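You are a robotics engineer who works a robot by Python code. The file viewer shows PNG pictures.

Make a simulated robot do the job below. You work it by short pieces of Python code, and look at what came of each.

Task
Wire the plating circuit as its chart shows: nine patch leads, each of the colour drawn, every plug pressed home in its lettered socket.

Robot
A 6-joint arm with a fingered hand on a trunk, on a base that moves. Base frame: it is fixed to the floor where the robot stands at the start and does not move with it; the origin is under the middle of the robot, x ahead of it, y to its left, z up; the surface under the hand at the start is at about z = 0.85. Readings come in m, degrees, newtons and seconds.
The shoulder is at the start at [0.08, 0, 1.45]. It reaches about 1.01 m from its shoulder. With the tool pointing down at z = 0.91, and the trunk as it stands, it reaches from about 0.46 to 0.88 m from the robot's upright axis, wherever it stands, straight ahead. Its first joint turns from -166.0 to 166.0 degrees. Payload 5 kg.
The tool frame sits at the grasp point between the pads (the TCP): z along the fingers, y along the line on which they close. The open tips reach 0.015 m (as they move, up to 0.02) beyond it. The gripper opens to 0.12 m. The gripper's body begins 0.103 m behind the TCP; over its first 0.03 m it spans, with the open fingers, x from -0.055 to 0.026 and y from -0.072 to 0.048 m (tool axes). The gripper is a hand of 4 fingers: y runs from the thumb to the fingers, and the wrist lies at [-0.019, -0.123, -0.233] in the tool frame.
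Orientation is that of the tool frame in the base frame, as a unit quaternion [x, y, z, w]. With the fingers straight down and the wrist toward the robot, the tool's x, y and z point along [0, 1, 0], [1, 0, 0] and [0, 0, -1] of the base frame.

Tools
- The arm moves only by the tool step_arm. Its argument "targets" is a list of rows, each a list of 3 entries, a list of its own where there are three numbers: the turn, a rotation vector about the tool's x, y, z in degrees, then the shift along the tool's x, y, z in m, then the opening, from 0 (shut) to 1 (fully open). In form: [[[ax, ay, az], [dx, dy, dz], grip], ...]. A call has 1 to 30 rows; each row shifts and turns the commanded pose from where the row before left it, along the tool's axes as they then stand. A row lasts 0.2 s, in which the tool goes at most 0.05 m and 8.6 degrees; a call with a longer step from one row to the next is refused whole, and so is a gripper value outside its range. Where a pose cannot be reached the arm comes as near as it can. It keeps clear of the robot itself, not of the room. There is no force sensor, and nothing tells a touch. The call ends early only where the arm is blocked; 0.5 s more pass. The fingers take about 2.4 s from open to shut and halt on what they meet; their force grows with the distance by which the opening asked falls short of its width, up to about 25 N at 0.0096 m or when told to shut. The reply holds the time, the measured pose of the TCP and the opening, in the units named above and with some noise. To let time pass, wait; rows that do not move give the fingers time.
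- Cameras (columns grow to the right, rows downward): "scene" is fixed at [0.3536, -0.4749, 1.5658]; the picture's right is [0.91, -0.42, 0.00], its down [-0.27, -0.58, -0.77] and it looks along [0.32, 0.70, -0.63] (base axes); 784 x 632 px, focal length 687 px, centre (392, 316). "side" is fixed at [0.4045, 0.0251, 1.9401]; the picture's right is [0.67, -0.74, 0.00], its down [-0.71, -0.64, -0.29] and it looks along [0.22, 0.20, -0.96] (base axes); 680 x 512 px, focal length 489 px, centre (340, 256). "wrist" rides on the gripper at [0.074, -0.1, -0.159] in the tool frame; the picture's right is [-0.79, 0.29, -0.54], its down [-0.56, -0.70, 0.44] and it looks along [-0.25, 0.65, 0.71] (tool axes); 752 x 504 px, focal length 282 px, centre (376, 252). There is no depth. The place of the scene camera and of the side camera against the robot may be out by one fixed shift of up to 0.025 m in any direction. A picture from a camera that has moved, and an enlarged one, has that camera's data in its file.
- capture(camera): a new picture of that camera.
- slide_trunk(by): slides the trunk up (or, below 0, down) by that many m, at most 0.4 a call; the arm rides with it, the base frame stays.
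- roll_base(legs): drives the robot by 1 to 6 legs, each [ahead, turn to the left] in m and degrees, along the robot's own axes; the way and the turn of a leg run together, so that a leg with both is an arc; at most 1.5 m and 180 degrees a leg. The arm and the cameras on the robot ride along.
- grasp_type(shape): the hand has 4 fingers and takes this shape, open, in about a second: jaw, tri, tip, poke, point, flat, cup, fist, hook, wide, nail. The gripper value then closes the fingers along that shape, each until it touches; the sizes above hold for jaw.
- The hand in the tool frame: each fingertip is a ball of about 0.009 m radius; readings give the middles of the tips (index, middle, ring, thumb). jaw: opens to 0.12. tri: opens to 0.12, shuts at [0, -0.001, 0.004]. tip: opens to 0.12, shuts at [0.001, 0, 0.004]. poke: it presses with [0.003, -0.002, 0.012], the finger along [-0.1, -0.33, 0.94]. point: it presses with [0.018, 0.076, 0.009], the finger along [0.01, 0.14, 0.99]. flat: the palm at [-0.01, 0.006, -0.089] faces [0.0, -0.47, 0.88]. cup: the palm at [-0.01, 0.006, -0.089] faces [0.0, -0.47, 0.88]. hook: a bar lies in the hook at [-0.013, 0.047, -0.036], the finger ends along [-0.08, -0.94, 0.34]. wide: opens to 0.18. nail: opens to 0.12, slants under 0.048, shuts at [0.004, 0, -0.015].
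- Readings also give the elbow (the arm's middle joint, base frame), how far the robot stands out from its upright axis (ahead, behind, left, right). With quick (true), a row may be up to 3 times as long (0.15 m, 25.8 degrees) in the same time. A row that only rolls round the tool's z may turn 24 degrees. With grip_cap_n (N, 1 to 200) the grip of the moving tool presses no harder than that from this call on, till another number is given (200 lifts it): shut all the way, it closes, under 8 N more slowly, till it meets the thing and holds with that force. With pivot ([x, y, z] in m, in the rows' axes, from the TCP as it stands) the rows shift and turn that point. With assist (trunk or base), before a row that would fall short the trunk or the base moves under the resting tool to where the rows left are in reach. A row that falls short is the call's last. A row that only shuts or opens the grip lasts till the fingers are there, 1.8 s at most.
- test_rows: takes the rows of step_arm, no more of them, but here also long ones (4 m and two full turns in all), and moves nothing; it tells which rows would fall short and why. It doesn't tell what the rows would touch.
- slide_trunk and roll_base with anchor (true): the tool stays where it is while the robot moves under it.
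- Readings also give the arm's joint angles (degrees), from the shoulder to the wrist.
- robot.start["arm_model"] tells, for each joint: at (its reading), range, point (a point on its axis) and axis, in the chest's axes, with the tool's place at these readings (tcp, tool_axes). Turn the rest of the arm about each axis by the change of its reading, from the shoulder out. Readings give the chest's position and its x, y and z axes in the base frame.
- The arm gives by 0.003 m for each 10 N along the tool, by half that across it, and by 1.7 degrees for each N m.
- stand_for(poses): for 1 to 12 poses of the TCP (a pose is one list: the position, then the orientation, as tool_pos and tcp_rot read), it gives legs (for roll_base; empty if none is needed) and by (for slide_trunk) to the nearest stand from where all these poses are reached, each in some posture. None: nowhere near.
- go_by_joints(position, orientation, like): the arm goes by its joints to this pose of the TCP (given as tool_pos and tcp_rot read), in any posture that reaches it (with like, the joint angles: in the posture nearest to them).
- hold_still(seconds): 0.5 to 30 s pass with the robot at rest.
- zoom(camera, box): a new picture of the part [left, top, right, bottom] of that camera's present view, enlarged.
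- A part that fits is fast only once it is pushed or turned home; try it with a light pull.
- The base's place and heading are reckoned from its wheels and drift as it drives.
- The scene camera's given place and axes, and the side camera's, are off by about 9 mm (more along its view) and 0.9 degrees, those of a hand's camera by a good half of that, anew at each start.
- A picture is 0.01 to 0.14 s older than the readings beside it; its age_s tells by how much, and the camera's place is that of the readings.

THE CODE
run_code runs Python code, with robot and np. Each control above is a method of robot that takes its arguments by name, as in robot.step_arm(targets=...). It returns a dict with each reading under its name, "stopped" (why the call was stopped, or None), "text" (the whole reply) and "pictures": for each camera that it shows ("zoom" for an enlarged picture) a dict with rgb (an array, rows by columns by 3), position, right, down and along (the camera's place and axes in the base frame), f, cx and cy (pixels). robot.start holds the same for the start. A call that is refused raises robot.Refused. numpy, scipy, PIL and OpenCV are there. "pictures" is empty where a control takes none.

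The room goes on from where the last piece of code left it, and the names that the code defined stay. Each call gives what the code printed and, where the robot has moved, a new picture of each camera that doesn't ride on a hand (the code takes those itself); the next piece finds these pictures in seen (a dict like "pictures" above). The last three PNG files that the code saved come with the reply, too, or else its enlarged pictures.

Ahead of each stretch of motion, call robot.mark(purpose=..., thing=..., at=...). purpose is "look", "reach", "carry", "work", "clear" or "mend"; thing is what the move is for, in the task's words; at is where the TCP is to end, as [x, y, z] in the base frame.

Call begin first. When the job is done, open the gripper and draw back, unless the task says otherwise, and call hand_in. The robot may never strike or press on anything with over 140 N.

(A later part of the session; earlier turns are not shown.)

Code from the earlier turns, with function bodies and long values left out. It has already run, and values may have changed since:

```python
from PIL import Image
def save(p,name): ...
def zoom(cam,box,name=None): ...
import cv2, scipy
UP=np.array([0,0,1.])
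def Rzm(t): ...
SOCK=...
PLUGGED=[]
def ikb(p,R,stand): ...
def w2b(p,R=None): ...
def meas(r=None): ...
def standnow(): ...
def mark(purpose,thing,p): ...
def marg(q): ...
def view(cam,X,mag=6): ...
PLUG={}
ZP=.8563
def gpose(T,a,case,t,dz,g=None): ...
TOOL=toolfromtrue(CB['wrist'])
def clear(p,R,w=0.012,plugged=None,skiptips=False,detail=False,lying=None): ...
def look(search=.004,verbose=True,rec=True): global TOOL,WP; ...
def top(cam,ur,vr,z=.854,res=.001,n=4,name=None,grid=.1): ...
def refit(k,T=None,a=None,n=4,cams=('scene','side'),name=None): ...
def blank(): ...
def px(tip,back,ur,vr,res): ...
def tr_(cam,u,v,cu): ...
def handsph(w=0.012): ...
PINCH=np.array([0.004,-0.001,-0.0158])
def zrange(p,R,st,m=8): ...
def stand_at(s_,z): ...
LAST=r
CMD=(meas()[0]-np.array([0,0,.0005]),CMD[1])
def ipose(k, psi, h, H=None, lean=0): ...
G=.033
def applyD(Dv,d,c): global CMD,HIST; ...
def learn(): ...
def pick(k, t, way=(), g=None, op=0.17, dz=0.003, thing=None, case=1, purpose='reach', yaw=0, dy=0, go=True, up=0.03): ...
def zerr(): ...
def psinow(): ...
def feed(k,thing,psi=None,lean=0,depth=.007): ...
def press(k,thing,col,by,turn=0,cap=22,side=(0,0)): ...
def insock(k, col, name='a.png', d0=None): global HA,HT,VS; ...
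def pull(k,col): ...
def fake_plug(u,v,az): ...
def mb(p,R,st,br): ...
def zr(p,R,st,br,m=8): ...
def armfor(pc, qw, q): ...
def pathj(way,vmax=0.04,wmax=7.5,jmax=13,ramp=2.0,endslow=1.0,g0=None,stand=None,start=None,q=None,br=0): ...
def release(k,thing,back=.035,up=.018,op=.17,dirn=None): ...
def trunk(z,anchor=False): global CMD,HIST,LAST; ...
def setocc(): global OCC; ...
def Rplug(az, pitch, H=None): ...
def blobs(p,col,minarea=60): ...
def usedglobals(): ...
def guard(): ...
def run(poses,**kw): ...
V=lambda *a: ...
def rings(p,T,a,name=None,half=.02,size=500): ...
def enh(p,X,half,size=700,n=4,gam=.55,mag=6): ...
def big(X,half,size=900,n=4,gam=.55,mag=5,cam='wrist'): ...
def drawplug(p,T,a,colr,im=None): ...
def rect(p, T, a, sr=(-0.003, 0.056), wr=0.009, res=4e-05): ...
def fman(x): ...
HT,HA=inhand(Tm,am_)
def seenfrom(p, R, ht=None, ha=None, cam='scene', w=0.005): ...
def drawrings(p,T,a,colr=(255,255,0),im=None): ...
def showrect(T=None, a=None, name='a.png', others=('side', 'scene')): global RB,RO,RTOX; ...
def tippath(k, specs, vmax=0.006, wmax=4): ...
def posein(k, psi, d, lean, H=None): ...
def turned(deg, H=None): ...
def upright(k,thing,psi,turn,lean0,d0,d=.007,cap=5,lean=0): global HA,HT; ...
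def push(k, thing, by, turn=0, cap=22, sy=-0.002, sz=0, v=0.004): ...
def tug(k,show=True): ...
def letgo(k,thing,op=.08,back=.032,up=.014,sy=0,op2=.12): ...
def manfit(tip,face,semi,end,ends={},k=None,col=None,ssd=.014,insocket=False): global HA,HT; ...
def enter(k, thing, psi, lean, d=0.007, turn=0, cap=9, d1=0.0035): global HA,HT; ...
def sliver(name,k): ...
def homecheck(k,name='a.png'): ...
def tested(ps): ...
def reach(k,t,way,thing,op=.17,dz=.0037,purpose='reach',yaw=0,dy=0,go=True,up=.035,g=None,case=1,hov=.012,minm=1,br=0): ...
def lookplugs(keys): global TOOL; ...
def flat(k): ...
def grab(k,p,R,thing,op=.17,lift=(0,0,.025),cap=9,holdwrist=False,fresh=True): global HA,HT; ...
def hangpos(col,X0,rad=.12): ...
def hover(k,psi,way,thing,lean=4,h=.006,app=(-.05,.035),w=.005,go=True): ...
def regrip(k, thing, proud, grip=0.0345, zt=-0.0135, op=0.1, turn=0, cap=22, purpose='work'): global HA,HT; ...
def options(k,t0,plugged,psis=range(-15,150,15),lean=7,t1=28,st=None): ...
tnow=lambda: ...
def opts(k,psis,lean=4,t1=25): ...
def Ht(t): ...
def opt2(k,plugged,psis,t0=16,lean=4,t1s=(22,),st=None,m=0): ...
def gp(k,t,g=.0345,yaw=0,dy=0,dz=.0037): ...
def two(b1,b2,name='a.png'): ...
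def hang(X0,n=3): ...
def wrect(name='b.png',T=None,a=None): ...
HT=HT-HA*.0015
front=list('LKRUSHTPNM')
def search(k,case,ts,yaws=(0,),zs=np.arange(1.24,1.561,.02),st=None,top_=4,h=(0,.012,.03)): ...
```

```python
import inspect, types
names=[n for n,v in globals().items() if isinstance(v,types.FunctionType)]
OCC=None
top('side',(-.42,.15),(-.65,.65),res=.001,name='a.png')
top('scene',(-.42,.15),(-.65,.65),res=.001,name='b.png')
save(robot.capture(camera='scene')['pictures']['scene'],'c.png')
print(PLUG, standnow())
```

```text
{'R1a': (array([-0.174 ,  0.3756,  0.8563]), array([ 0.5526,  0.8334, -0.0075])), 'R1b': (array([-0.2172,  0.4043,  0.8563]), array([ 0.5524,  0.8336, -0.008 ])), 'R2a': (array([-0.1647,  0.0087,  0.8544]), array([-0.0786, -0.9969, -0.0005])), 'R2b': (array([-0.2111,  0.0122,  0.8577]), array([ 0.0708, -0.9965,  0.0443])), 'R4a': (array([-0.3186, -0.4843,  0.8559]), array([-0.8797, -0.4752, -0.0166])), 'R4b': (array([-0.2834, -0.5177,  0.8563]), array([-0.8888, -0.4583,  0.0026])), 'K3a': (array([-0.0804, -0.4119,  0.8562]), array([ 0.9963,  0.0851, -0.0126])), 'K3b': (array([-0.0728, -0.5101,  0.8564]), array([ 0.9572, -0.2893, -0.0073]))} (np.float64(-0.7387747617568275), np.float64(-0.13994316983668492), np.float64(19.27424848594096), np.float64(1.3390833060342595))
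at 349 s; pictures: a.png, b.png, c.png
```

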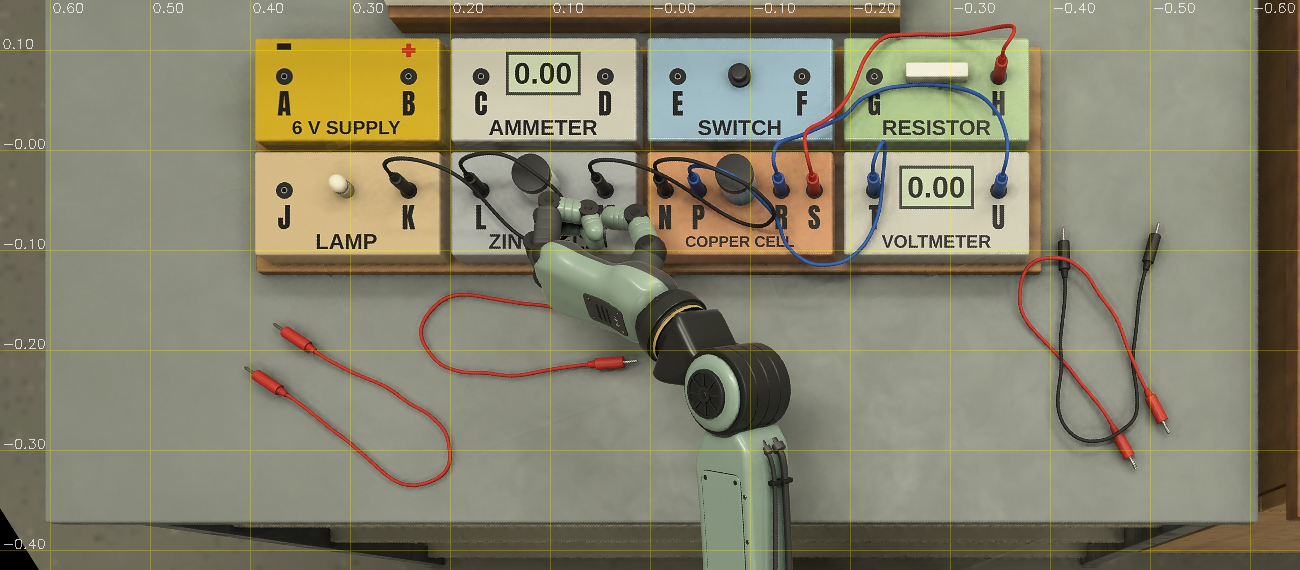

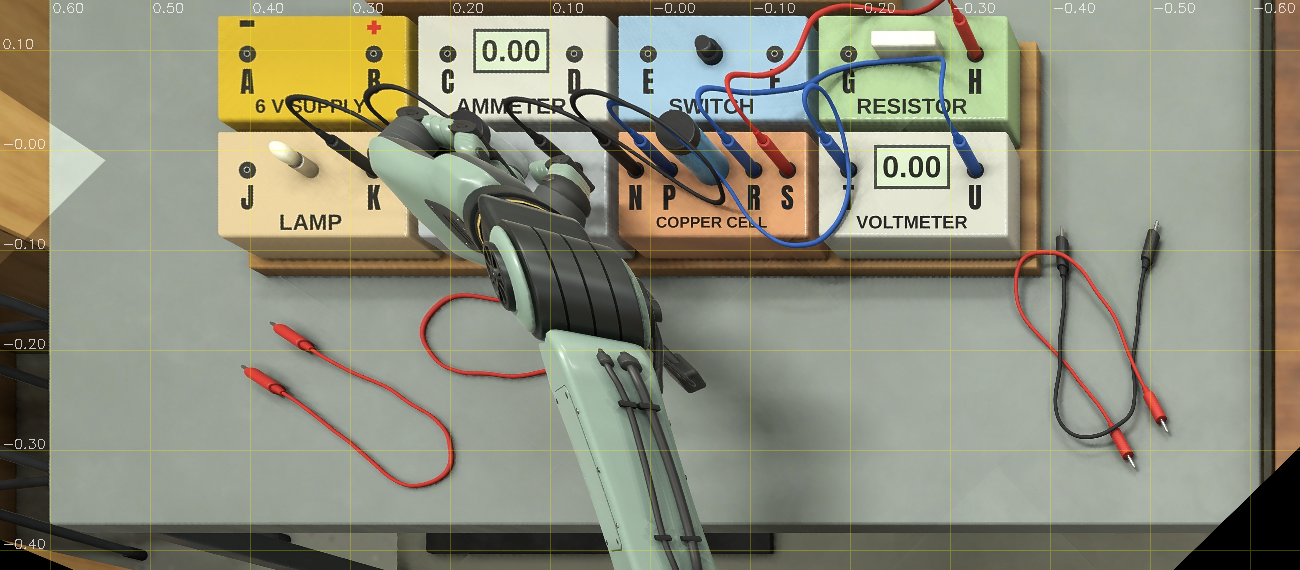

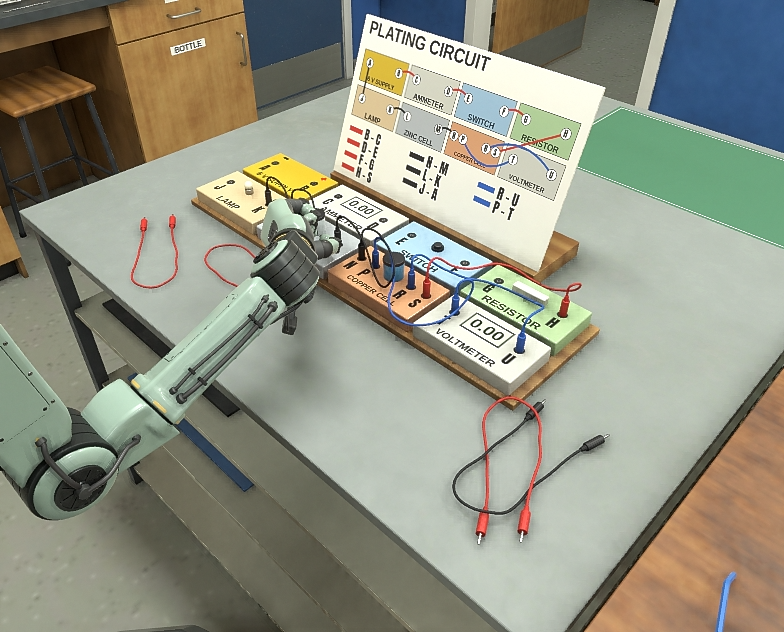

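```python
refit('R4b',name='a.png');refit('R4a')
def gp(k,t,g=.0345,yaw=0,dy=0,dz=.0037,case=1):
    T,a=flat(k);a2=Rzm(np.radians(yaw))@a;C=T-a*g;p,R=gpose(C+a2*.03,a2,case,t,dz,.03);return p+R[:,1]*dy,R
st=standnow()
for t in (0,5,10):
    p,R=gp('R4b',t,.032,case=-1)
    print(t,zr(p,R,st,0),np.round(np.degrees(ikb(p,R,st)[0])),clear(p,R,.02,skiptips=True,detail=True,lying={k:v for k,v in PLUG.items() if k!='R4b'}))
print('lay down (case -) and pick (case +)')
for (u,v) in((-.28,-.16),(-.26,-.16),(-.20,-.18)):
  for az in(90,105,120):
    a=V(np.cos(np.radians(az)),np.sin(np.radians(az)),0);T=V(u,v,ZP)+a*.032
    p,R=gpose(T,a,-1,5,.0037,.032);p2,R2=gpose(T,a,1,19,.0037,.0345)
    s2=tuple(st[:3])+(1.52,);so=ikb(p,R,s2);so2=ikb(p2,R2,s2)
    print(u,v,az,'lay',zr(p,R,st,0),np.round(np.degrees(so[0])) if so else None,'pick',zr(p2,R2,st,0),np.round(np.degrees(so2[0])) if so2 else None)
top('side',(-.36,-.04),(-.60,-.32),res=.0004,name='b.png')
```

```text
R4b energy [np.float64(91.1), np.float64(91.0), np.float64(90.9), np.float64(90.9), np.float64(90.9)] tip spread mm [0.   0.01 0.01]
plug tip [-0.2834 -0.5178  0.8566] axis [-0.8894 -0.457   0.0112] inl [58, 53] sd mm [0.04 0.02 0.07]
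R4a energy [np.float64(79.6), np.float64(79.1), np.float64(78.4), np.float64(78.1), np.float64(77.8)] tip spread mm [0.02 0.02 0.02]
plug tip [-0.3187 -0.485   0.8559] axis [-0.8777 -0.4791 -0.0126] inl [59, 50] sd mm [0.04 0.02 0.08]
0 124-156 [ 61.  12.   0. 106. -13. -84.  19.] [(-0.0033, 'R4a', 'thumb'), (0.0054, 'table', 'thumb'), (0.063, 'bench', 'ring'), (0.1165, 'K3b', 'index')]
5 124-156 [ 58.  13.   0. 105. -18. -85.  18.] [(-0.0028, 'R4a', 'thumb'), (0.0055, 'table', 'thumb'), (0.0662, 'bench', 'ring'), (0.1142, 'K3b', 'index')]
10 124-156 [ 56.  14.   0. 103. -23. -87.  18.] [(-0.0023, 'R4a', 'thumb'), (0.0056, 'table', 'thumb'), (0.0692, 'bench', 'ring'), (0.1118, 'K3b', 'index')]
lay down (case -) and pick (case +)
-0.28 -0.16 90 lay - [  24.   19.    0.   65.    1. -122.  174.] pick 124-156 [ 48. -11.   0.  98.  35. -64. -31.]
-0.28 -0.16 105 lay - [  20.   18.    0.   67.   -7. -122.  160.] pick 128-156 [ 50.  -6.   0.  93.  39. -74. -45.]
-0.28 -0.16 120 lay - [  17.   16.    0.   70.  -15. -121.  147.] pick 134-156 [ 50.   0.   0.  87.  41. -84. -57.]
-0.26 -0.16 90 lay - [  24.   23.    0.   60.    1. -120.  174.] pick 124-156 [ 46.  -9.   0.  96.  34. -63. -30.]
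-0.26 -0.16 105 lay - [  20.   22.    0.   62.   -7. -120.  161.] pick 128-156 [ 48.  -3.   0.  91.  39. -73. -44.]
-0.26 -0.16 120 lay - [  17.   19.    0.   65.  -15. -119.  147.] pick 134-156 [ 48.   3.   0.  84.  41. -82. -56.]
-0.2 -0.18 90 lay - [  25.   37.    0.   35.    0. -110.  172.] pick 124-156 [ 45.   0.   0.  87.  34. -62. -28.]
-0.2 -0.18 105 lay 154-154 [  22.   35.    0.   40.   -7. -111.  160.] pick 126-156 [ 46.   6.   0.  80.  39. -71. -44.]
-0.2 -0.18 120 lay 154-156 [  19.   31.    0.   46.  -15. -111.  147.] pick 132-156 [ 47.  12.   0.  72.  41. -80. -57.]
at 349 s; pictures: a.png, b.png
```

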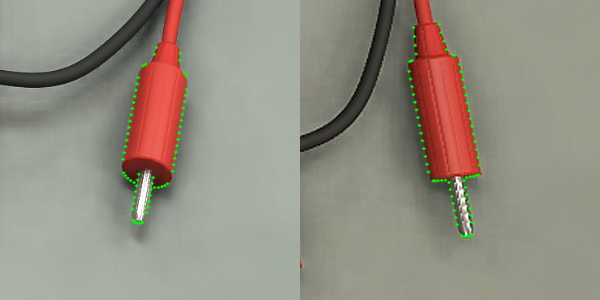

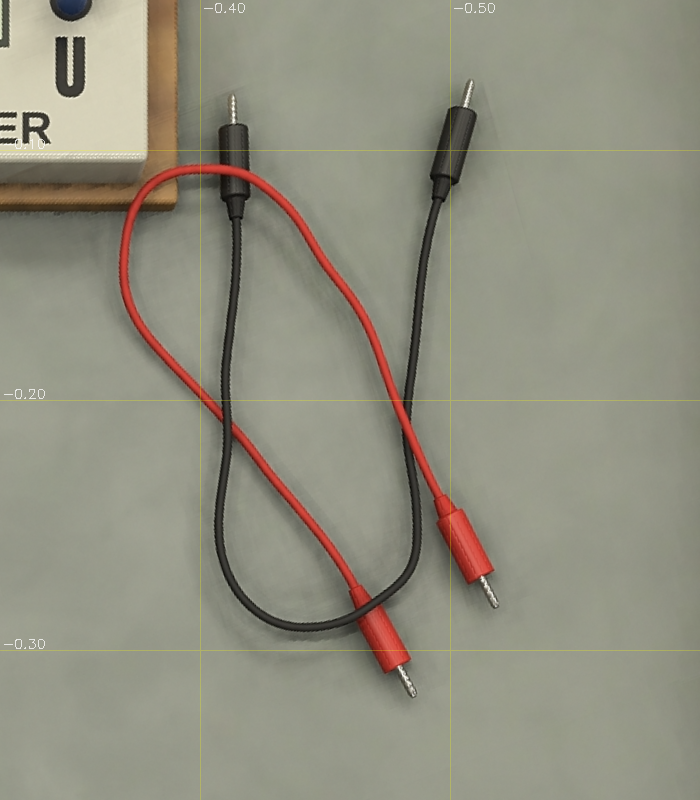

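```python
way=[(V(-.135,.04,.965),None,.12),(V(-.22,-.10,1.03),None,.15),(V(-.26,-.40,.99),None,.16)]
p,R,ps=reach('R4b',6,way,'red lead for F-G',g=.024,op=.16,case=-1,dy=.001,go=False,up=.04)
for i,(a,b,g_) in enumerate(ps):
    print(i,np.round(a,3),np.round(np.degrees(ikb(a,b,standnow())[0])),clear(a,b,.012,skiptips=True))
im=top('side',(-.30,-.22),(-.54,-.44),res=.0001,grid=.01)
for y in(-.0186,.0186):
    X=p+R@(PINCH+V(0,y,0));cv2.circle(im,(int((-.44-X[1])/.0001),int((-.22-X[0])/.0001)),90,(255,255,0),1);cv2.circle(im,(int((-.44-X[1])/.0001),int((-.22-X[0])/.0001)),61,(0,255,0),1)
Image.fromarray(im).save('a.png')
```

```text
rows 27 margin -3 maxdq 9 elbow z 0.93 clear (0.0176, 'table', 'thumb', 26) q_end [ 59.  14.   0. 106. -18. -87.  17.]
grasp clear [(-0.0049, 'R4a', 'thumb'), (0.0056, 'table', 'thumb'), (0.0623, 'bench', 'ring')] marg 30
0 [-0.089  0.037  0.93 ] [  19.    2.    0.  111.   54.  -58. -122.] (0.0308, 'mod', 'thumb')
1 [-0.112  0.04   0.948] [  18.   -1.    0.  117.   51.  -59. -117.] (0.0535, 'mod', 'thumb')
2 [-0.143  0.038  0.971] [  18.   -4.    0.  125.   47.  -61. -108.] (0.0889, 'mod', 'thumb')
3 [-0.167  0.017  0.992] [  19.   -7.    0.  132.   43.  -63. -100.] (0.1165, 'table', 'cam')
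4 [-0.186 -0.013  1.008] [ 21.  -9.   0. 138.  39. -65. -93.] (0.1368, 'table', 'cam')
5 [-0.202 -0.046  1.021] [ 25. -11.   0. 143.  36. -66. -87.] (0.1563, 'table', 'cam')
6 [-0.214 -0.078  1.028] [ 28. -12.   0. 146.  32. -68. -80.] (0.1677, 'table', 'thumb')
7 [-0.222 -0.107  1.03 ] [ 30. -12.   0. 148.  29. -70. -74.] (0.1696, 'table', 'thumb')
8 [-0.228 -0.135  1.029] [ 33. -12.   0. 149.  26. -71. -68.] (0.1692, 'table', 'thumb')
9 [-0.233 -0.163  1.028] [ 36. -12.   0. 150.  23. -72. -62.] (0.1679, 'table', 'thumb')
10 [-0.238 -0.191  1.025] [ 38. -11.   0. 150.  20. -74. -57.] (0.1661, 'table', 'thumb')
11 [-0.242 -0.219  1.023] [ 41. -10.   0. 150.  17. -75. -52.] (0.1638, 'table', 'thumb')
12 [-0.245 -0.246  1.019] [ 43.  -9.   0. 149.  14. -76. -46.] (0.161, 'table', 'thumb')
13 [-0.248 -0.274  1.016] [ 46.  -7.   0. 148.  11. -78. -41.] (0.1579, 'table', 'thumb')
14 [-0.251 -0.301  1.012] [ 48.  -5.   0. 147.   9. -79. -36.] (0.1545, 'table', 'thumb')
15 [-0.254 -0.328  1.007] [ 50.  -3.   0. 145.   6. -80. -31.] (0.1506, 'table', 'thumb')
16 [-0.256 -0.354  1.002] [ 52.  -2.   0. 143.   3. -81. -25.] (0.1464, 'table', 'thumb')
17 [-0.258 -0.379  0.996] [ 53.   1.   0. 140.   0. -83. -20.] (0.1417, 'table', 'thumb')
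18 [-0.26  -0.402  0.989] [ 54.   3.   0. 138.  -3. -84. -15.] (0.1365, 'table', 'thumb')
19 [-0.262 -0.424  0.98 ] [ 56.   5.   0. 134.  -5. -85.  -9.] (0.1285, 'table', 'thumb')
20 [-0.263 -0.445  0.967] [ 56.   7.   0. 131.  -8. -87.  -4.] (0.1177, 'table', 'thumb')
21 [-0.264 -0.465  0.951] [ 57.   9.   0. 126. -11. -88.   1.] (0.1045, 'table', 'thumb')
22 [-0.265 -0.484  0.933] [ 58.  11.   0. 121. -14. -89.   6.] (0.0887, 'table', 'thumb')
23 [-0.266 -0.502  0.911] [ 59.  14.   0. 115. -17. -91.  12.] (0.0692, 'table', 'thumb')
24 [-0.266 -0.511  0.884] [ 59.  16.   0. 109. -18. -91.  15.] (0.0449, 'table', 'thumb')
25 [-0.266 -0.511  0.864] [ 59.  15.   0. 107. -18. -89.  17.] (0.0252, 'table', 'thumb')
26 [-0.266 -0.511  0.857] [ 59.  14.   0. 106. -18. -87.  17.] (0.0176, 'table', 'thumb')
at 349 s; pictures: a.png
```

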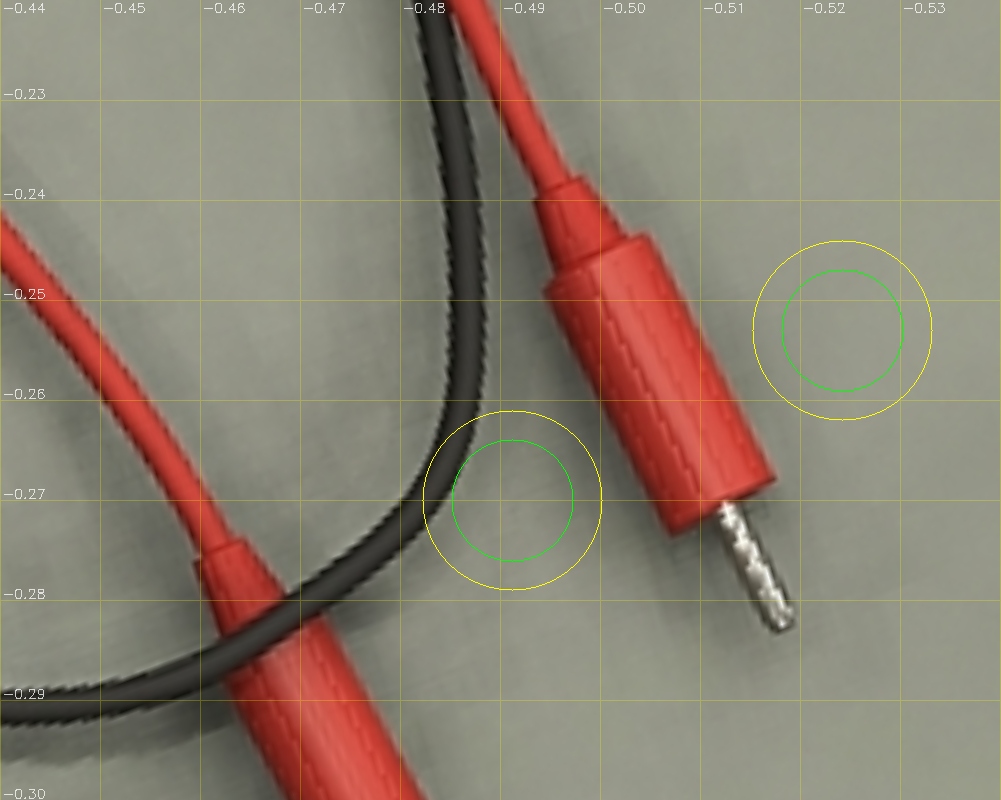

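```python
print(PINCH,G)
S,nm=handsph(.019)
for s,n in zip(S,nm):
    if n in('thumb','index') and s[2]>-.06: print(n,np.round(s*1e3,1))
print(LAST['fingertips'],LAST['grip_width'])
zoom('scene',[400,170,520,280],'a.png') if 0 else None
p_=view('scene',w2b(*meas())[0],5);save(p_,'a.png')
p_=robot.capture(camera='wrist')['pictures']['wrist'];save(p_,'b.png')
```

```text
[ 0.004  -0.001  -0.0158] 0.033
index [  6.6  44.3 -58.6  11.5]
index [  6.3  45.3 -51.3  11.5]
index [  6.   46.4 -44.   11.5]
index [  6.   46.4 -44.   11. ]
index [  5.8  42.7 -38.4  11. ]
index [  5.5  38.9 -32.8  11. ]
index [  5.2  35.2 -27.1  11. ]
index [  5.   31.5 -21.5  11. ]
index [  5.   31.5 -21.5  10.5]
index [  5.   23.2 -18.2   9.5]
index [  5.   15.  -15.    8.5]
thumb [  2.  -47.6 -52.6  13. ]
thumb [  2.  -45.7 -43.2  13. ]
thumb [  2.  -43.8 -33.9  13. ]
thumb [  2.  -42.  -24.5  13. ]
thumb [  2.  -42.  -24.5  12.8]
thumb [  2.3 -34.3 -22.   12. ]
thumb [  2.7 -26.7 -19.5  11.3]
thumb [  3.  -19.  -17.   10.5]
[[0.0047, 0.0158, -0.0147], [-0.0111, -0.0044, -0.0556], [-0.0332, -0.0081, -0.066], [0.003, -0.0165, -0.016]] 0.0124
at 349 s; pictures: a.png, b.png
```

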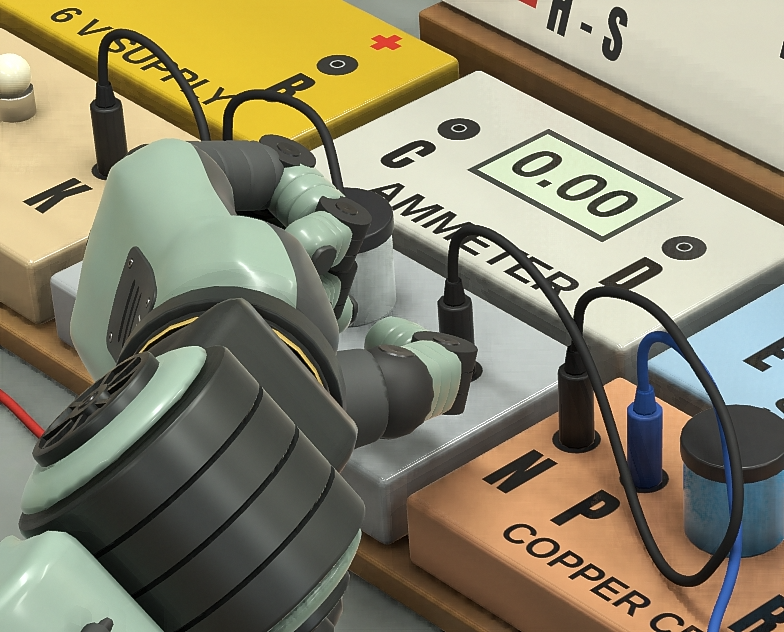

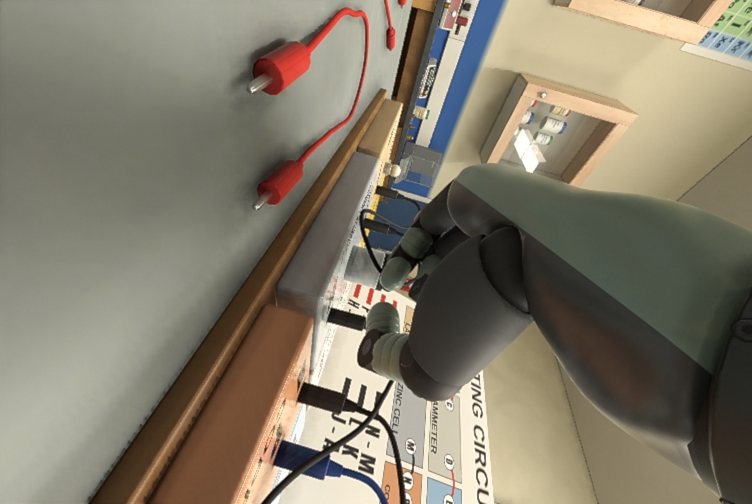

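```python
st=standnow();s2=tuple(st[:3])+(1.56,)
for g_ in(.022,.024,.026):
  for t in(0,6):
    p,R=gp('R4a',t,g_,case=-1,dz=.0032)
    print(g_,t,zr(p,R,st,0),np.round(np.degrees(ikb(p,R,s2)[0])),clear(p,R,.02,skiptips=True,detail=True,lying={k:v for k,v in PLUG.items() if k!='R4a'})[:3])
p,R=gp('R4a',4,.024,case=-1,dz=.0032)
im=top('side',(-.35,-.25),(-.54,-.41),res=.000125,grid=.01)
S,nm=handsph(.02)
for s,n in zip(S,nm):
    X=p+R@s[:3]
    if X[2]-s[3]<.866: cv2.circle(im,(int((-.41-X[1])/.000125),int((-.25-X[0])/.000125)),int(s[3]/.000125),(255,255,0),1)
Image.fromarray(im).save('a.png')
# lay-down options
for (u,v) in((-.27,-.17),(-.27,-.20),(-.25,-.20)):
  for az in(100,115,130,145):
   for t in(0,8):
    a=V(np.cos(np.radians(az)),np.sin(np.radians(az)),0);T=V(u,v,ZP)+a*.024
    p,R=gpose(T,a,-1,t,.0037,.024);p2,R2=gpose(T,a,1,19,.0037,.0345)
    so=ikb(p,R,s2);so2=ikb(p2,R2,s2)
    print(u,v,az,t,'lay',np.round(np.degrees(so[0])) if so else None,'pick',zr(p2,R2,st,0),np.round(np.degrees(so2[0])) if so2 else None)
```

```text
0.022 0 124-156 [ 62.   2.   0.  81. -15. -49.  25.] [(0.0019, 'R4b', 'index'), (0.0049, 'table', 'thumb'), (0.091, 'bench', 'ring')]
0.022 6 124-156 [ 59.   4.   0.  80. -22. -52.  29.] [(0.0015, 'R4b', 'index'), (0.0051, 'table', 'thumb'), (0.0951, 'bench', 'ring')]
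0.024 0 124-156 [ 62.   3.   0.  81. -15. -49.  25.] [(0.0009, 'R4b', 'index'), (0.0049, 'table', 'thumb'), (0.0919, 'bench', 'ring')]
0.024 6 124-156 [ 59.   4.   0.  80. -23. -52.  29.] [(0.0006, 'R4b', 'index'), (0.0051, 'table', 'thumb'), (0.0961, 'bench', 'ring')]
0.026 0 124-156 [ 62.   3.   0.  81. -15. -49.  25.] [(0.0001, 'R4b', 'index'), (0.0049, 'table', 'thumb'), (0.0929, 'bench', 'ring')]
0.026 6 124-156 [ 59.   4.   0.  79. -23. -52.  29.] [(-0.0002, 'R4b', 'index'), (0.0051, 'table', 'thumb'), (0.097, 'bench', 'ring')]
-0.27 -0.17 100 0 lay [  21.   22.    0.   54.   -7. -112.  168.] pick 128-156 [ 51.  -4.   0.  84.  40. -67. -47.]
-0.27 -0.17 100 8 lay [  24.   23.    0.   52.   -3. -113.  162.] pick 128-156 [ 51.  -4.   0.  84.  40. -67. -47.]
-0.27 -0.17 115 0 lay [  17.   19.    0.   58.  -15. -112.  156.] pick 132-156 [ 51.   2.   0.  78.  42. -76. -59.]
-0.27 -0.17 115 8 lay [  21.   22.    0.   55.  -10. -113.  150.] pick 132-156 [ 51.   2.   0.  78.  42. -76. -59.]
-0.27 -0.17 130 0 lay [  14.   16.    0.   64.  -22. -110.  143.] pick 138-156 [ 50.   9.   0.  70.  41. -84. -71.]
-0.27 -0.17 130 8 lay [  17.   19.    0.   59.  -18. -111.  138.] pick 138-156 [ 50.   9.   0.  70.  41. -84. -71.]
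-0.27 -0.17 145 0 lay [  12.   11.    0.   70.  -28. -106.  131.] pick 144-156 [ 47.  15.   0.  62.  39. -90. -81.]
-0.27 -0.17 145 8 lay [  14.   15.    0.   65.  -24. -109.  125.] pick 144-156 [ 47.  15.   0.  62.  39. -90. -81.]
-0.27 -0.2 100 0 lay [  24.   22.    0.   53.   -9. -112.  165.] pick 128-156 [ 55.  -1.   0.  82.  41. -69. -51.]
-0.27 -0.2 100 8 lay [  27.   24.    0.   51.   -5. -112.  159.] pick 128-156 [ 55.  -1.   0.  82.  41. -69. -51.]
-0.27 -0.2 115 0 lay [  21.   19.    0.   58.  -17. -111.  152.] pick 134-156 [ 55.   5.   0.  75.  42. -78. -62.]
-0.27 -0.2 115 8 lay [  24.   22.    0.   54.  -13. -112.  147.] pick 134-156 [ 55.   5.   0.  75.  42. -78. -62.]
-0.27 -0.2 130 0 lay [  18.   15.    0.   64.  -23. -108.  140.] pick 140-156 [ 53.  11.   0.  67.  41. -85. -74.]
-0.27 -0.2 130 8 lay [  21.   19.    0.   59.  -20. -110.  134.] pick 140-156 [ 53.  11.   0.  67.  41. -85. -74.]
-0.27 -0.2 145 0 lay [  16.   11.    0.   70.  -29. -104.  127.] pick 146-156 [ 50.  17.   0.  58.  38. -91. -85.]
-0.27 -0.2 145 8 lay [  18.   15.    0.   65.  -26. -107.  122.] pick 146-156 [ 50.  17.   0.  58.  38. -91. -85.]
-0.25 -0.2 100 0 lay [  24.   27.    0.   46.   -9. -109.  165.] pick 128-156 [ 53.   1.   0.  79.  41. -68. -49.]
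-0.25 -0.2 100 8 lay [  27.   28.    0.   43.   -5. -109.  160.] pick 128-156 [ 53.   1.   0.  79.  41. -68. -49.]
-0.25 -0.2 115 0 lay [  21.   23.    0.   52.  -16. -109.  153.] pick 134-156 [ 53.   7.   0.  71.  42. -76. -62.]
-0.25 -0.2 115 8 lay [  24.   26.    0.   48.  -12. -109.  147.] pick 134-156 [ 53.   7.   0.  71.  42. -76. -62.]
-0.25 -0.2 130 0 lay [  18.   19.    0.   59.  -23. -107.  140.] pick 140-156 [ 52.  14.   0.  63.  41. -84. -73.]
-0.25 -0.2 130 8 lay [  21.   22.    0.   54.  -19. -108.  135.] pick 140-156 [ 52.  14.   0.  63.  41. -84. -73.]
-0.25 -0.2 145 0 lay [  16.   14.    0.   66.  -29. -103.  128.] pick 144-156 [ 49.  21.   0.  53.  39. -89. -85.]
-0.25 -0.2 145 8 lay [  18.   18.    0.   60.  -26. -106.  122.] pick 144-156 [ 49.  21.   0.  53.  39. -89. -85.]
at 349 s; pictures: a.png
```

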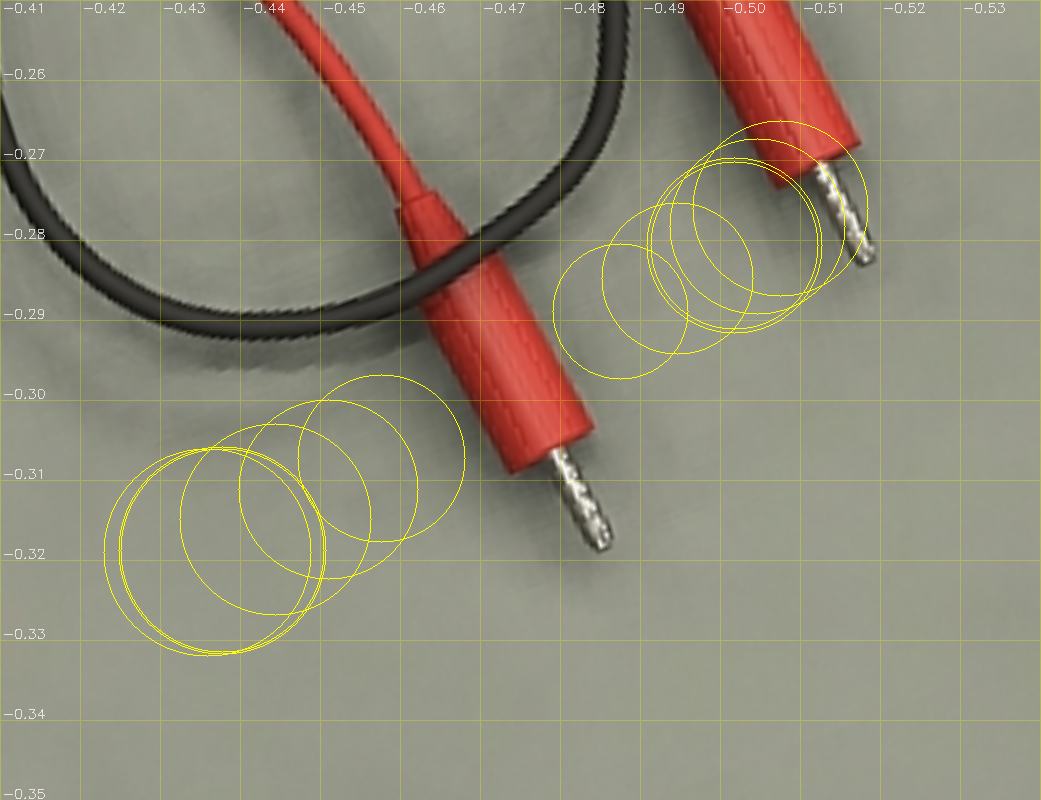

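```python
THING='red lead for F-G'
p,R=gp('R4a',3,.024,yaw=-5,case=-1,dz=.0032)
mark('reach',THING,p);trunk(1.56)
way=[(V(-.21,-.22,1.06),None,.14)]
p,R,ps=reach('R4a',3,way,THING,g=.024,op=.16,case=-1,yaw=-5,go=False,up=.045)
p,R,ps=reach('R4a',3,way,THING,g=.024,op=.16,case=-1,yaw=-5,go=True,up=.045,hov=.014)
look();save(WP,'a.png')
```

```text
trunk 1.5606 None at [-0.0816  0.0366  1.1433] err mm [-0.9  1.   0.1] deg [-0.14  0.   -0.2 ]
rows 26 margin 7 maxdq 8 elbow z 1.15 clear (0.0175, 'table', 'thumb', 25) q_end [ 59.   3.   0.  82. -22. -55.  34.]
grasp clear [(0.0028, 'R4b', 'index'), (0.0055, 'table', 'thumb'), (0.0954, 'bench', 'ring')] marg 61
rows 26 margin 7 maxdq 8 elbow z 1.15 clear (0.0195, 'table', 'thumb', 25) q_end [ 59.   3.   0.  83. -22. -55.  34.]
grasp clear [(0.0028, 'R4b', 'index'), (0.0055, 'table', 'thumb'), (0.0954, 'bench', 'ring')] marg 61
t 357.6 at [-0.3021 -0.4764  0.8578] err mm [-0.4 -0.  -0.6] deg [0.15 0.08 0.13] grip 0.0186 chest z 1.5606
no landmarks
at 358 s; pictures: scene, side, a.png
```

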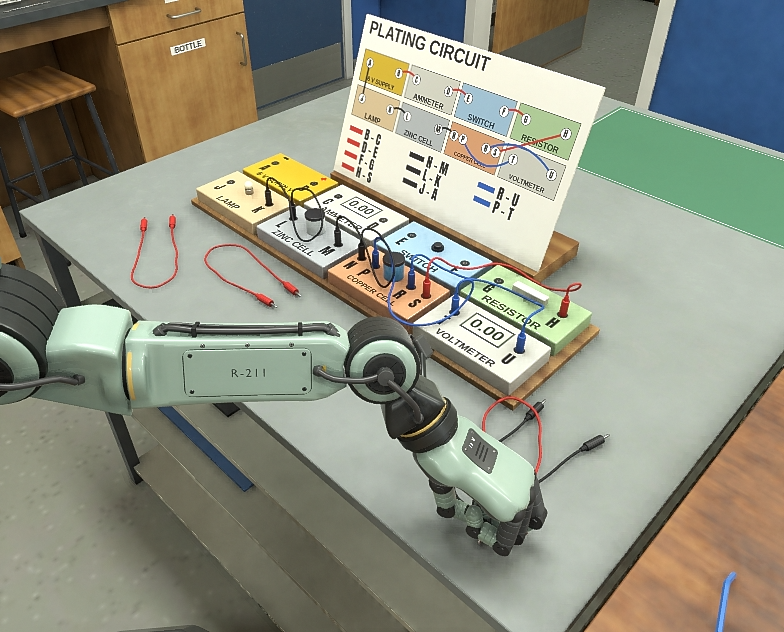

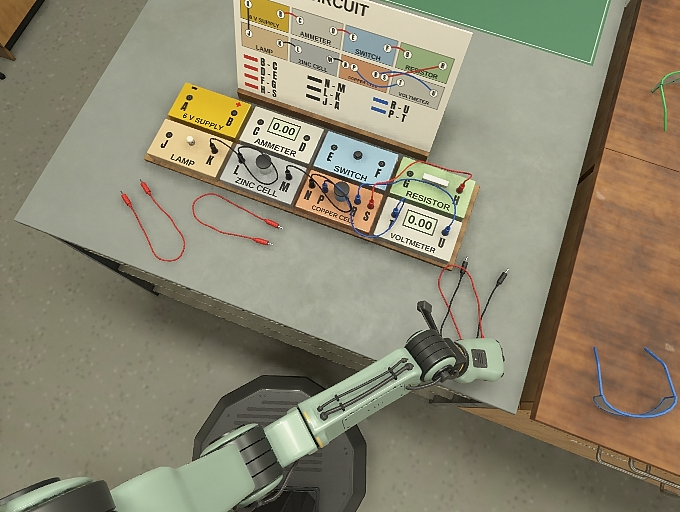

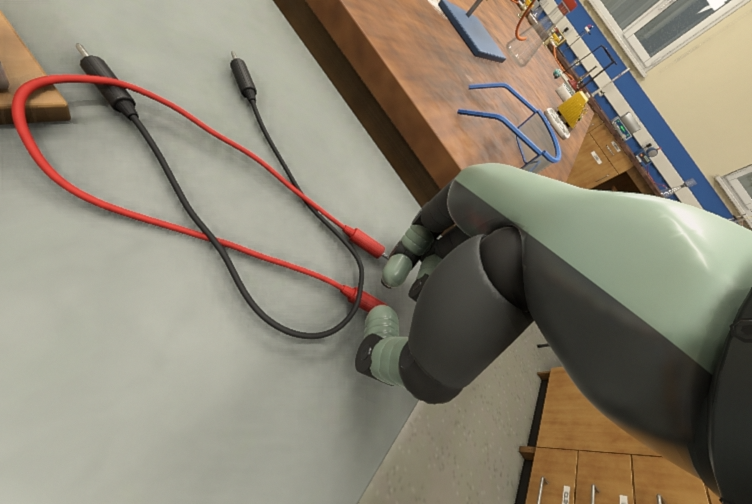

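```python
OCC=None
refit('K3a');refit('K3b')
lookplugs(['K3a','K3b','R4b','R4a'])
print('tool seen - cmd',np.round((TOOL[0]-w2b(*CMD)[0])*1e3,2))
ims=[]
for k in('K3a','K3b','R4b','R4a'):
    T,a=PLUG[k];pp=big(T-a*.025,.035,350,n=2,gam=.8,mag=4);ims.append(drawrings(pp,T,a))
Image.fromarray(np.hstack(ims)).save('a.png')
```

```text
K3a energy [np.float64(57.4), np.float64(57.4), np.float64(57.4), np.float64(57.3), np.float64(57.3)] tip spread mm [0. 0. 0.]
plug tip [-0.0785 -0.4122  0.8563] axis [ 0.9993  0.035  -0.0123] inl [53, 45] sd mm [0.04 0.02 0.06]
K3b energy [np.float64(70.3), np.float64(70.3), np.float64(70.2), np.float64(70.2), np.float64(70.2)] tip spread mm [0.   0.   0.03]
plug tip [-0.0726 -0.5078  0.8565] axis [ 0.9637 -0.2669 -0.0047] inl [59, 54] sd mm [0.04 0.02 0.05]
by plugs {'K3a': 51, 'K3b': 49, 'R4b': 58, 'R4a': 34} cam shift [-0.19  0.11  0.81] [-0.01 -0.01 -0.03]
tool seen - cmd [ 0.19 -0.89  0.84]
at 358 s; pictures: a.png
```

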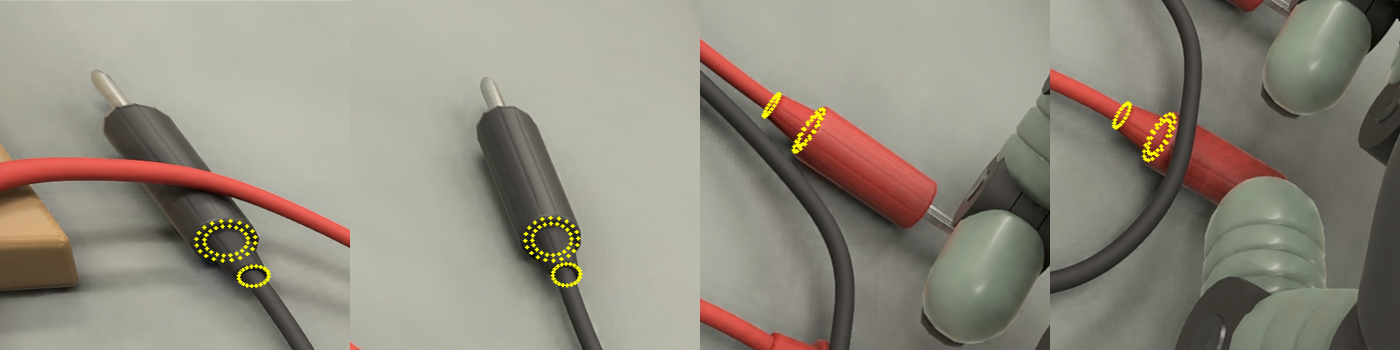

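```python
p,R=gp('R4a',3,.024,yaw=-5,case=-1,dz=.0032)
mark('reach',THING,p)
grab('R4a',p,R,THING,op=.16,lift=(-.014,-.004,.008),fresh=False)
save(WP,'b.png')
```

```text
corr mm [-0.2  0.9 -0.8]
t 360.0 at [-0.3004 -0.4756  0.8439] err mm [ 1.5 -0.1  0.8] deg [ 0.44  0.1  -0.08] grip 0.0073 chest z 1.5606
[0.0052, 0.0121, -0.0145] [0.0041, -0.0139, -0.017] tips z [0.858  0.8607]
t 361.3 at [-0.3149 -0.4797  0.8513] err mm [ 1.  -0.2  0.2] deg [ 0.43  0.1  -0.12] grip 0.0042 chest z 1.5606
[0.0052, 0.011, -0.0138] [0.003, -0.0135, -0.0171]
no landmarks
expected semi px -74 end px {'side': array([222., 581.]), 'scene': array([755., 599.])}
at 361 s; pictures: scene, side, a.png, b.png
```

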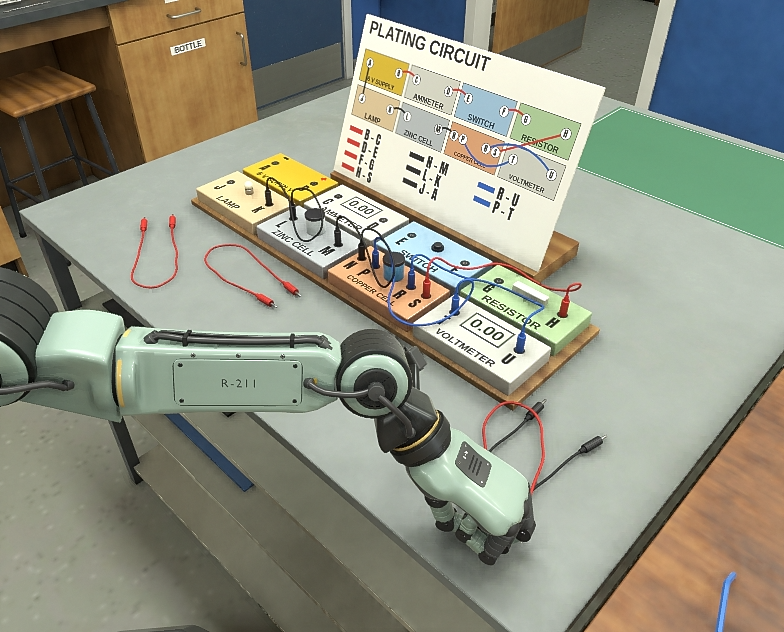

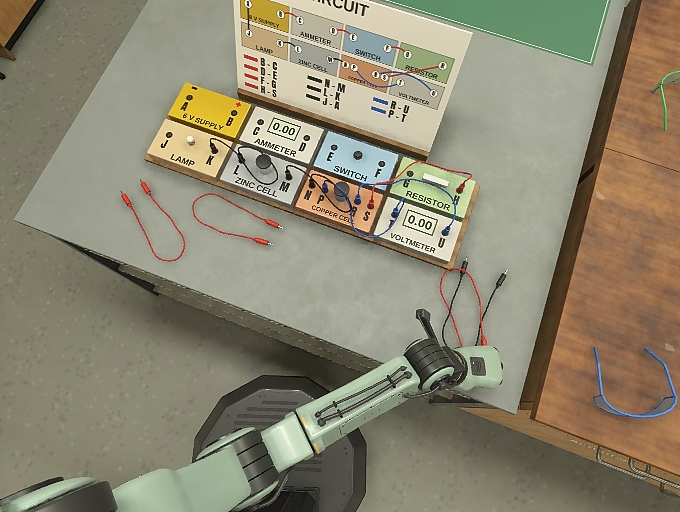

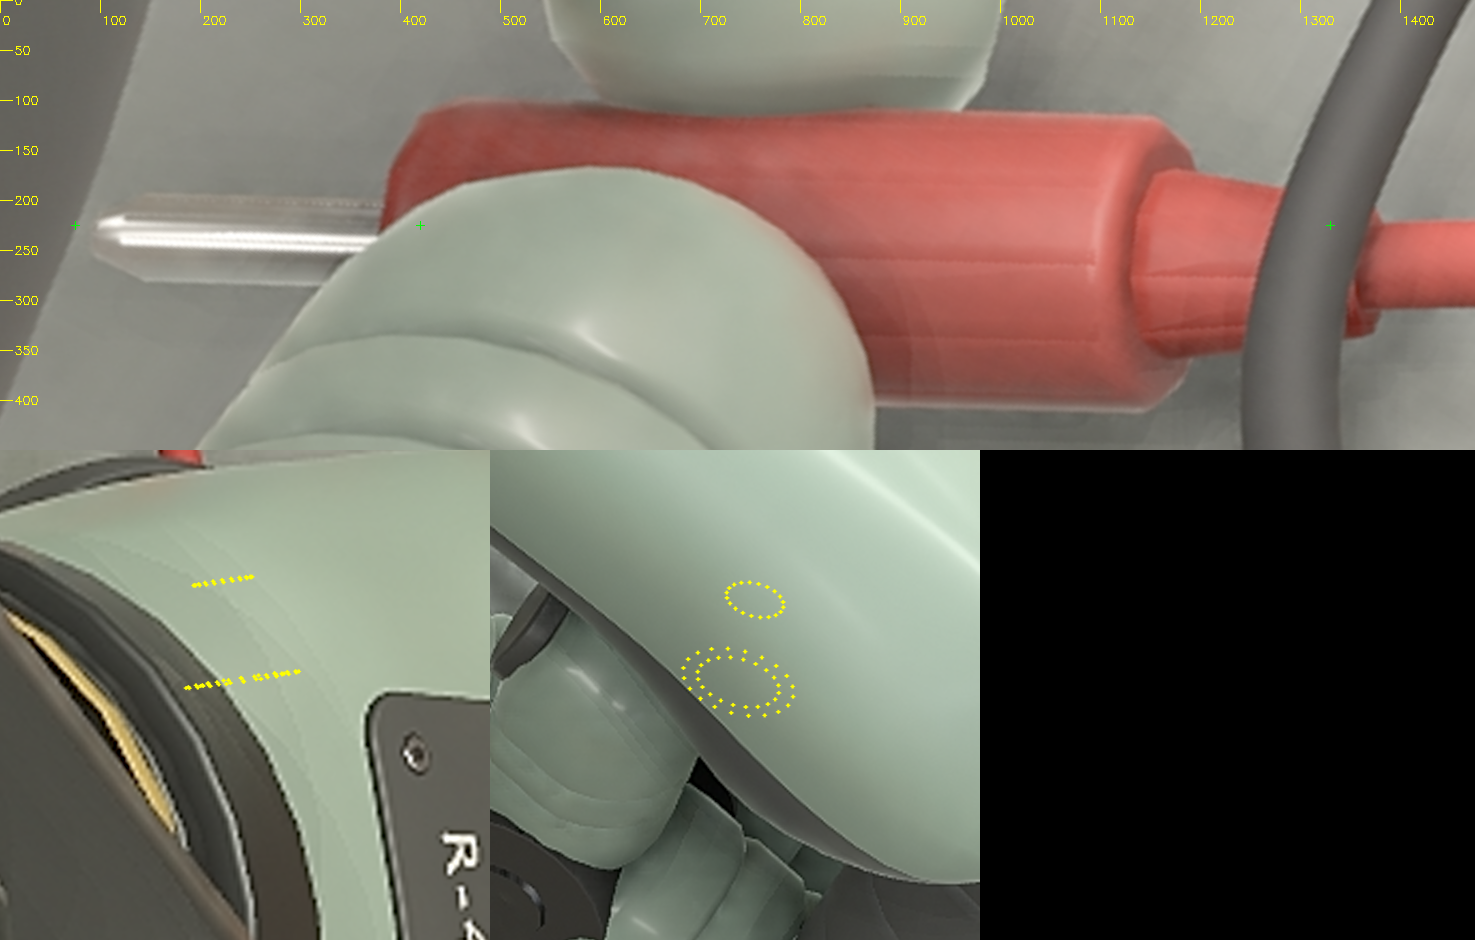

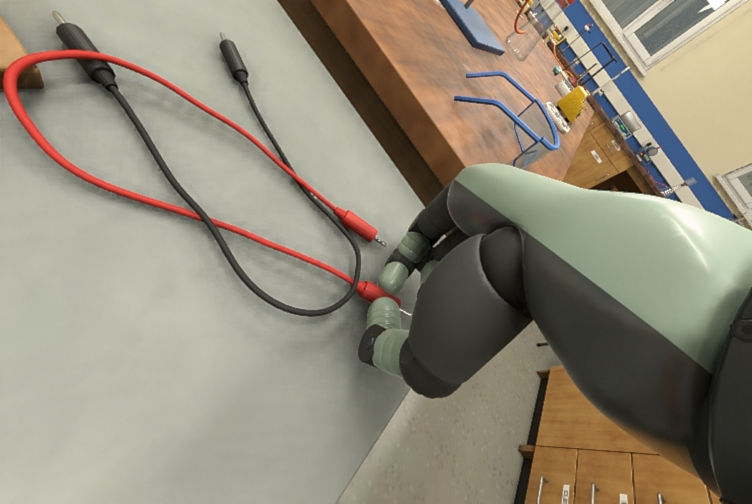

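```python
PLUG.pop('R4a',None)
print(HT,HA)
st=standnow();Q=Rzm(np.radians(st[2]));o=np.array([st[0],st[1],st[3]]);q0=np.radians(LAST['joint angles'])
def cfg(X,w):
    q,R=armfor(Q.T@(X-o),np.radians(w),q0);R=Q@R;a=R@HA
    print(np.round(X,3),np.round(np.degrees(q)),'marg %.0f'%marg(q),'pin az %.0f el %.0f'%(np.degrees(np.arctan2(a[1],a[0])),np.degrees(np.arcsin(a[2]))),'z',np.round(R[:,2],2),'y',np.round(R[:,1],2),'cam',np.round(R@V(.074,-.1,-.159),2))
for w in([-85,-90,22],[-85,-90,50],[-70,-95,40],[-60,-100,60],[-45,-105,80],[-30,-108,110]):
    cfg(V(-.25,-.47,1.345),w);cfg(V(-.195,-.135,1.345),w)
for w in([-60,-70,40],[-45,-65,40]): cfg(V(-.28,-.39,1.08),w)
```

```text
[-0.0213  0.0012 -0.0109] [-0.9941  0.0869  0.0657]
[-0.25  -0.47   1.345] [167.  49.   0.   2. -85. -90.  22.] marg -13 pin az 118 el 37 z [-0.57  0.4  -0.72] y [-0.78 -0.55  0.31] cam [ 0.19 -0.06  0.04]
[-0.195 -0.135  1.345] [127.  29.   0.  39. -85. -90.  22.] marg 24 pin az 160 el 32 z [-0.63 -0.05 -0.78] y [-0.27 -0.93  0.27] cam [0.18 0.07 0.06]
[-0.25  -0.47   1.345] [165.  51.   0. -28. -85. -90.  50.] marg -43 pin az 104 el 17 z [-0.6   0.17 -0.78] y [-0.79 -0.27  0.55] cam [ 0.18 -0.07  0.05]
[-0.195 -0.135  1.345] [125.  26.   0.  52. -85. -90.  50.] marg 25 pin az 147 el 3 z [-0.25 -0.19 -0.95] y [-0.58 -0.75  0.3 ] cam [0.16 0.06 0.11]
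[-0.25  -0.47   1.345] [169.  51.   0. -16. -70. -95.  40.] marg -31 pin az 116 el 26 z [-0.35  0.38 -0.86] y [-0.89 -0.43  0.17] cam [ 0.17 -0.08  0.08]
[-0.195 -0.135  1.345] [130.  27.   0.  61. -70. -95.  40.] marg 20 pin az 159 el 10 z [-0.21  0.11 -0.97] y [-0.44 -0.9  -0.01] cam [0.14 0.04 0.14]
[-0.25  -0.47   1.345] [ 171.   43.    0.   30.  -60. -100.   60.] marg -7 pin az 105 el 16 z [-0.17  0.31 -0.94] y [-0.97 -0.21  0.11] cam [ 0.14 -0.1   0.11]
[-0.195 -0.135  1.345] [ 132.   25.    0.   70.  -60. -100.   60.] marg 15 pin az 147 el -0 z [ 0.04  0.17 -0.99] y [-0.61 -0.78 -0.16] cam [0.11 0.01 0.17]
[-0.25  -0.47   1.345] [ 174.   65.    0.    8.  -45. -105.   80.] marg -10 pin az 96 el 15 z [-0.05  0.31 -0.95] y [-1.   -0.03  0.05] cam [ 0.11 -0.12  0.12]
[-0.195 -0.135  1.345] [ 135.   25.    0.   74.  -45. -105.   80.] marg 10 pin az 137 el -3 z [ 0.18  0.23 -0.96] y [-0.71 -0.65 -0.29] cam [ 0.09 -0.03  0.18]
[-0.25  -0.47   1.345] [ 175.   62.    0.   14.  -30. -108.  110.] marg -11 pin az 81 el 6 z [ 0.01  0.18 -0.98] y [-0.97  0.24  0.03] cam [ 0.08 -0.12  0.14]
[-0.195 -0.135  1.345] [ 136.   24.    0.   76.  -30. -108.  110.] marg 7 pin az 120 el -5 z [ 0.31  0.16 -0.94] y [-0.84 -0.42 -0.35] cam [ 0.07 -0.05  0.18]
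[-0.28 -0.39  1.08] [153.   6.   0.  14. -60. -70.  40.] marg -1 pin az 146 el 67 z [-0.96  0.09 -0.28] y [-0.17 -0.95  0.26] cam [ 0.19  0.06 -0.05]
[-0.28 -0.39  1.08] [155.  14.   0.  21. -45. -65.  40.] marg 6 pin az 174 el 51 z [-0.8   0.15 -0.58] y [-0.2  -0.98  0.03] cam [0.19 0.06 0.03]
at 361 s; pictures: none, as the robot has not moved
```

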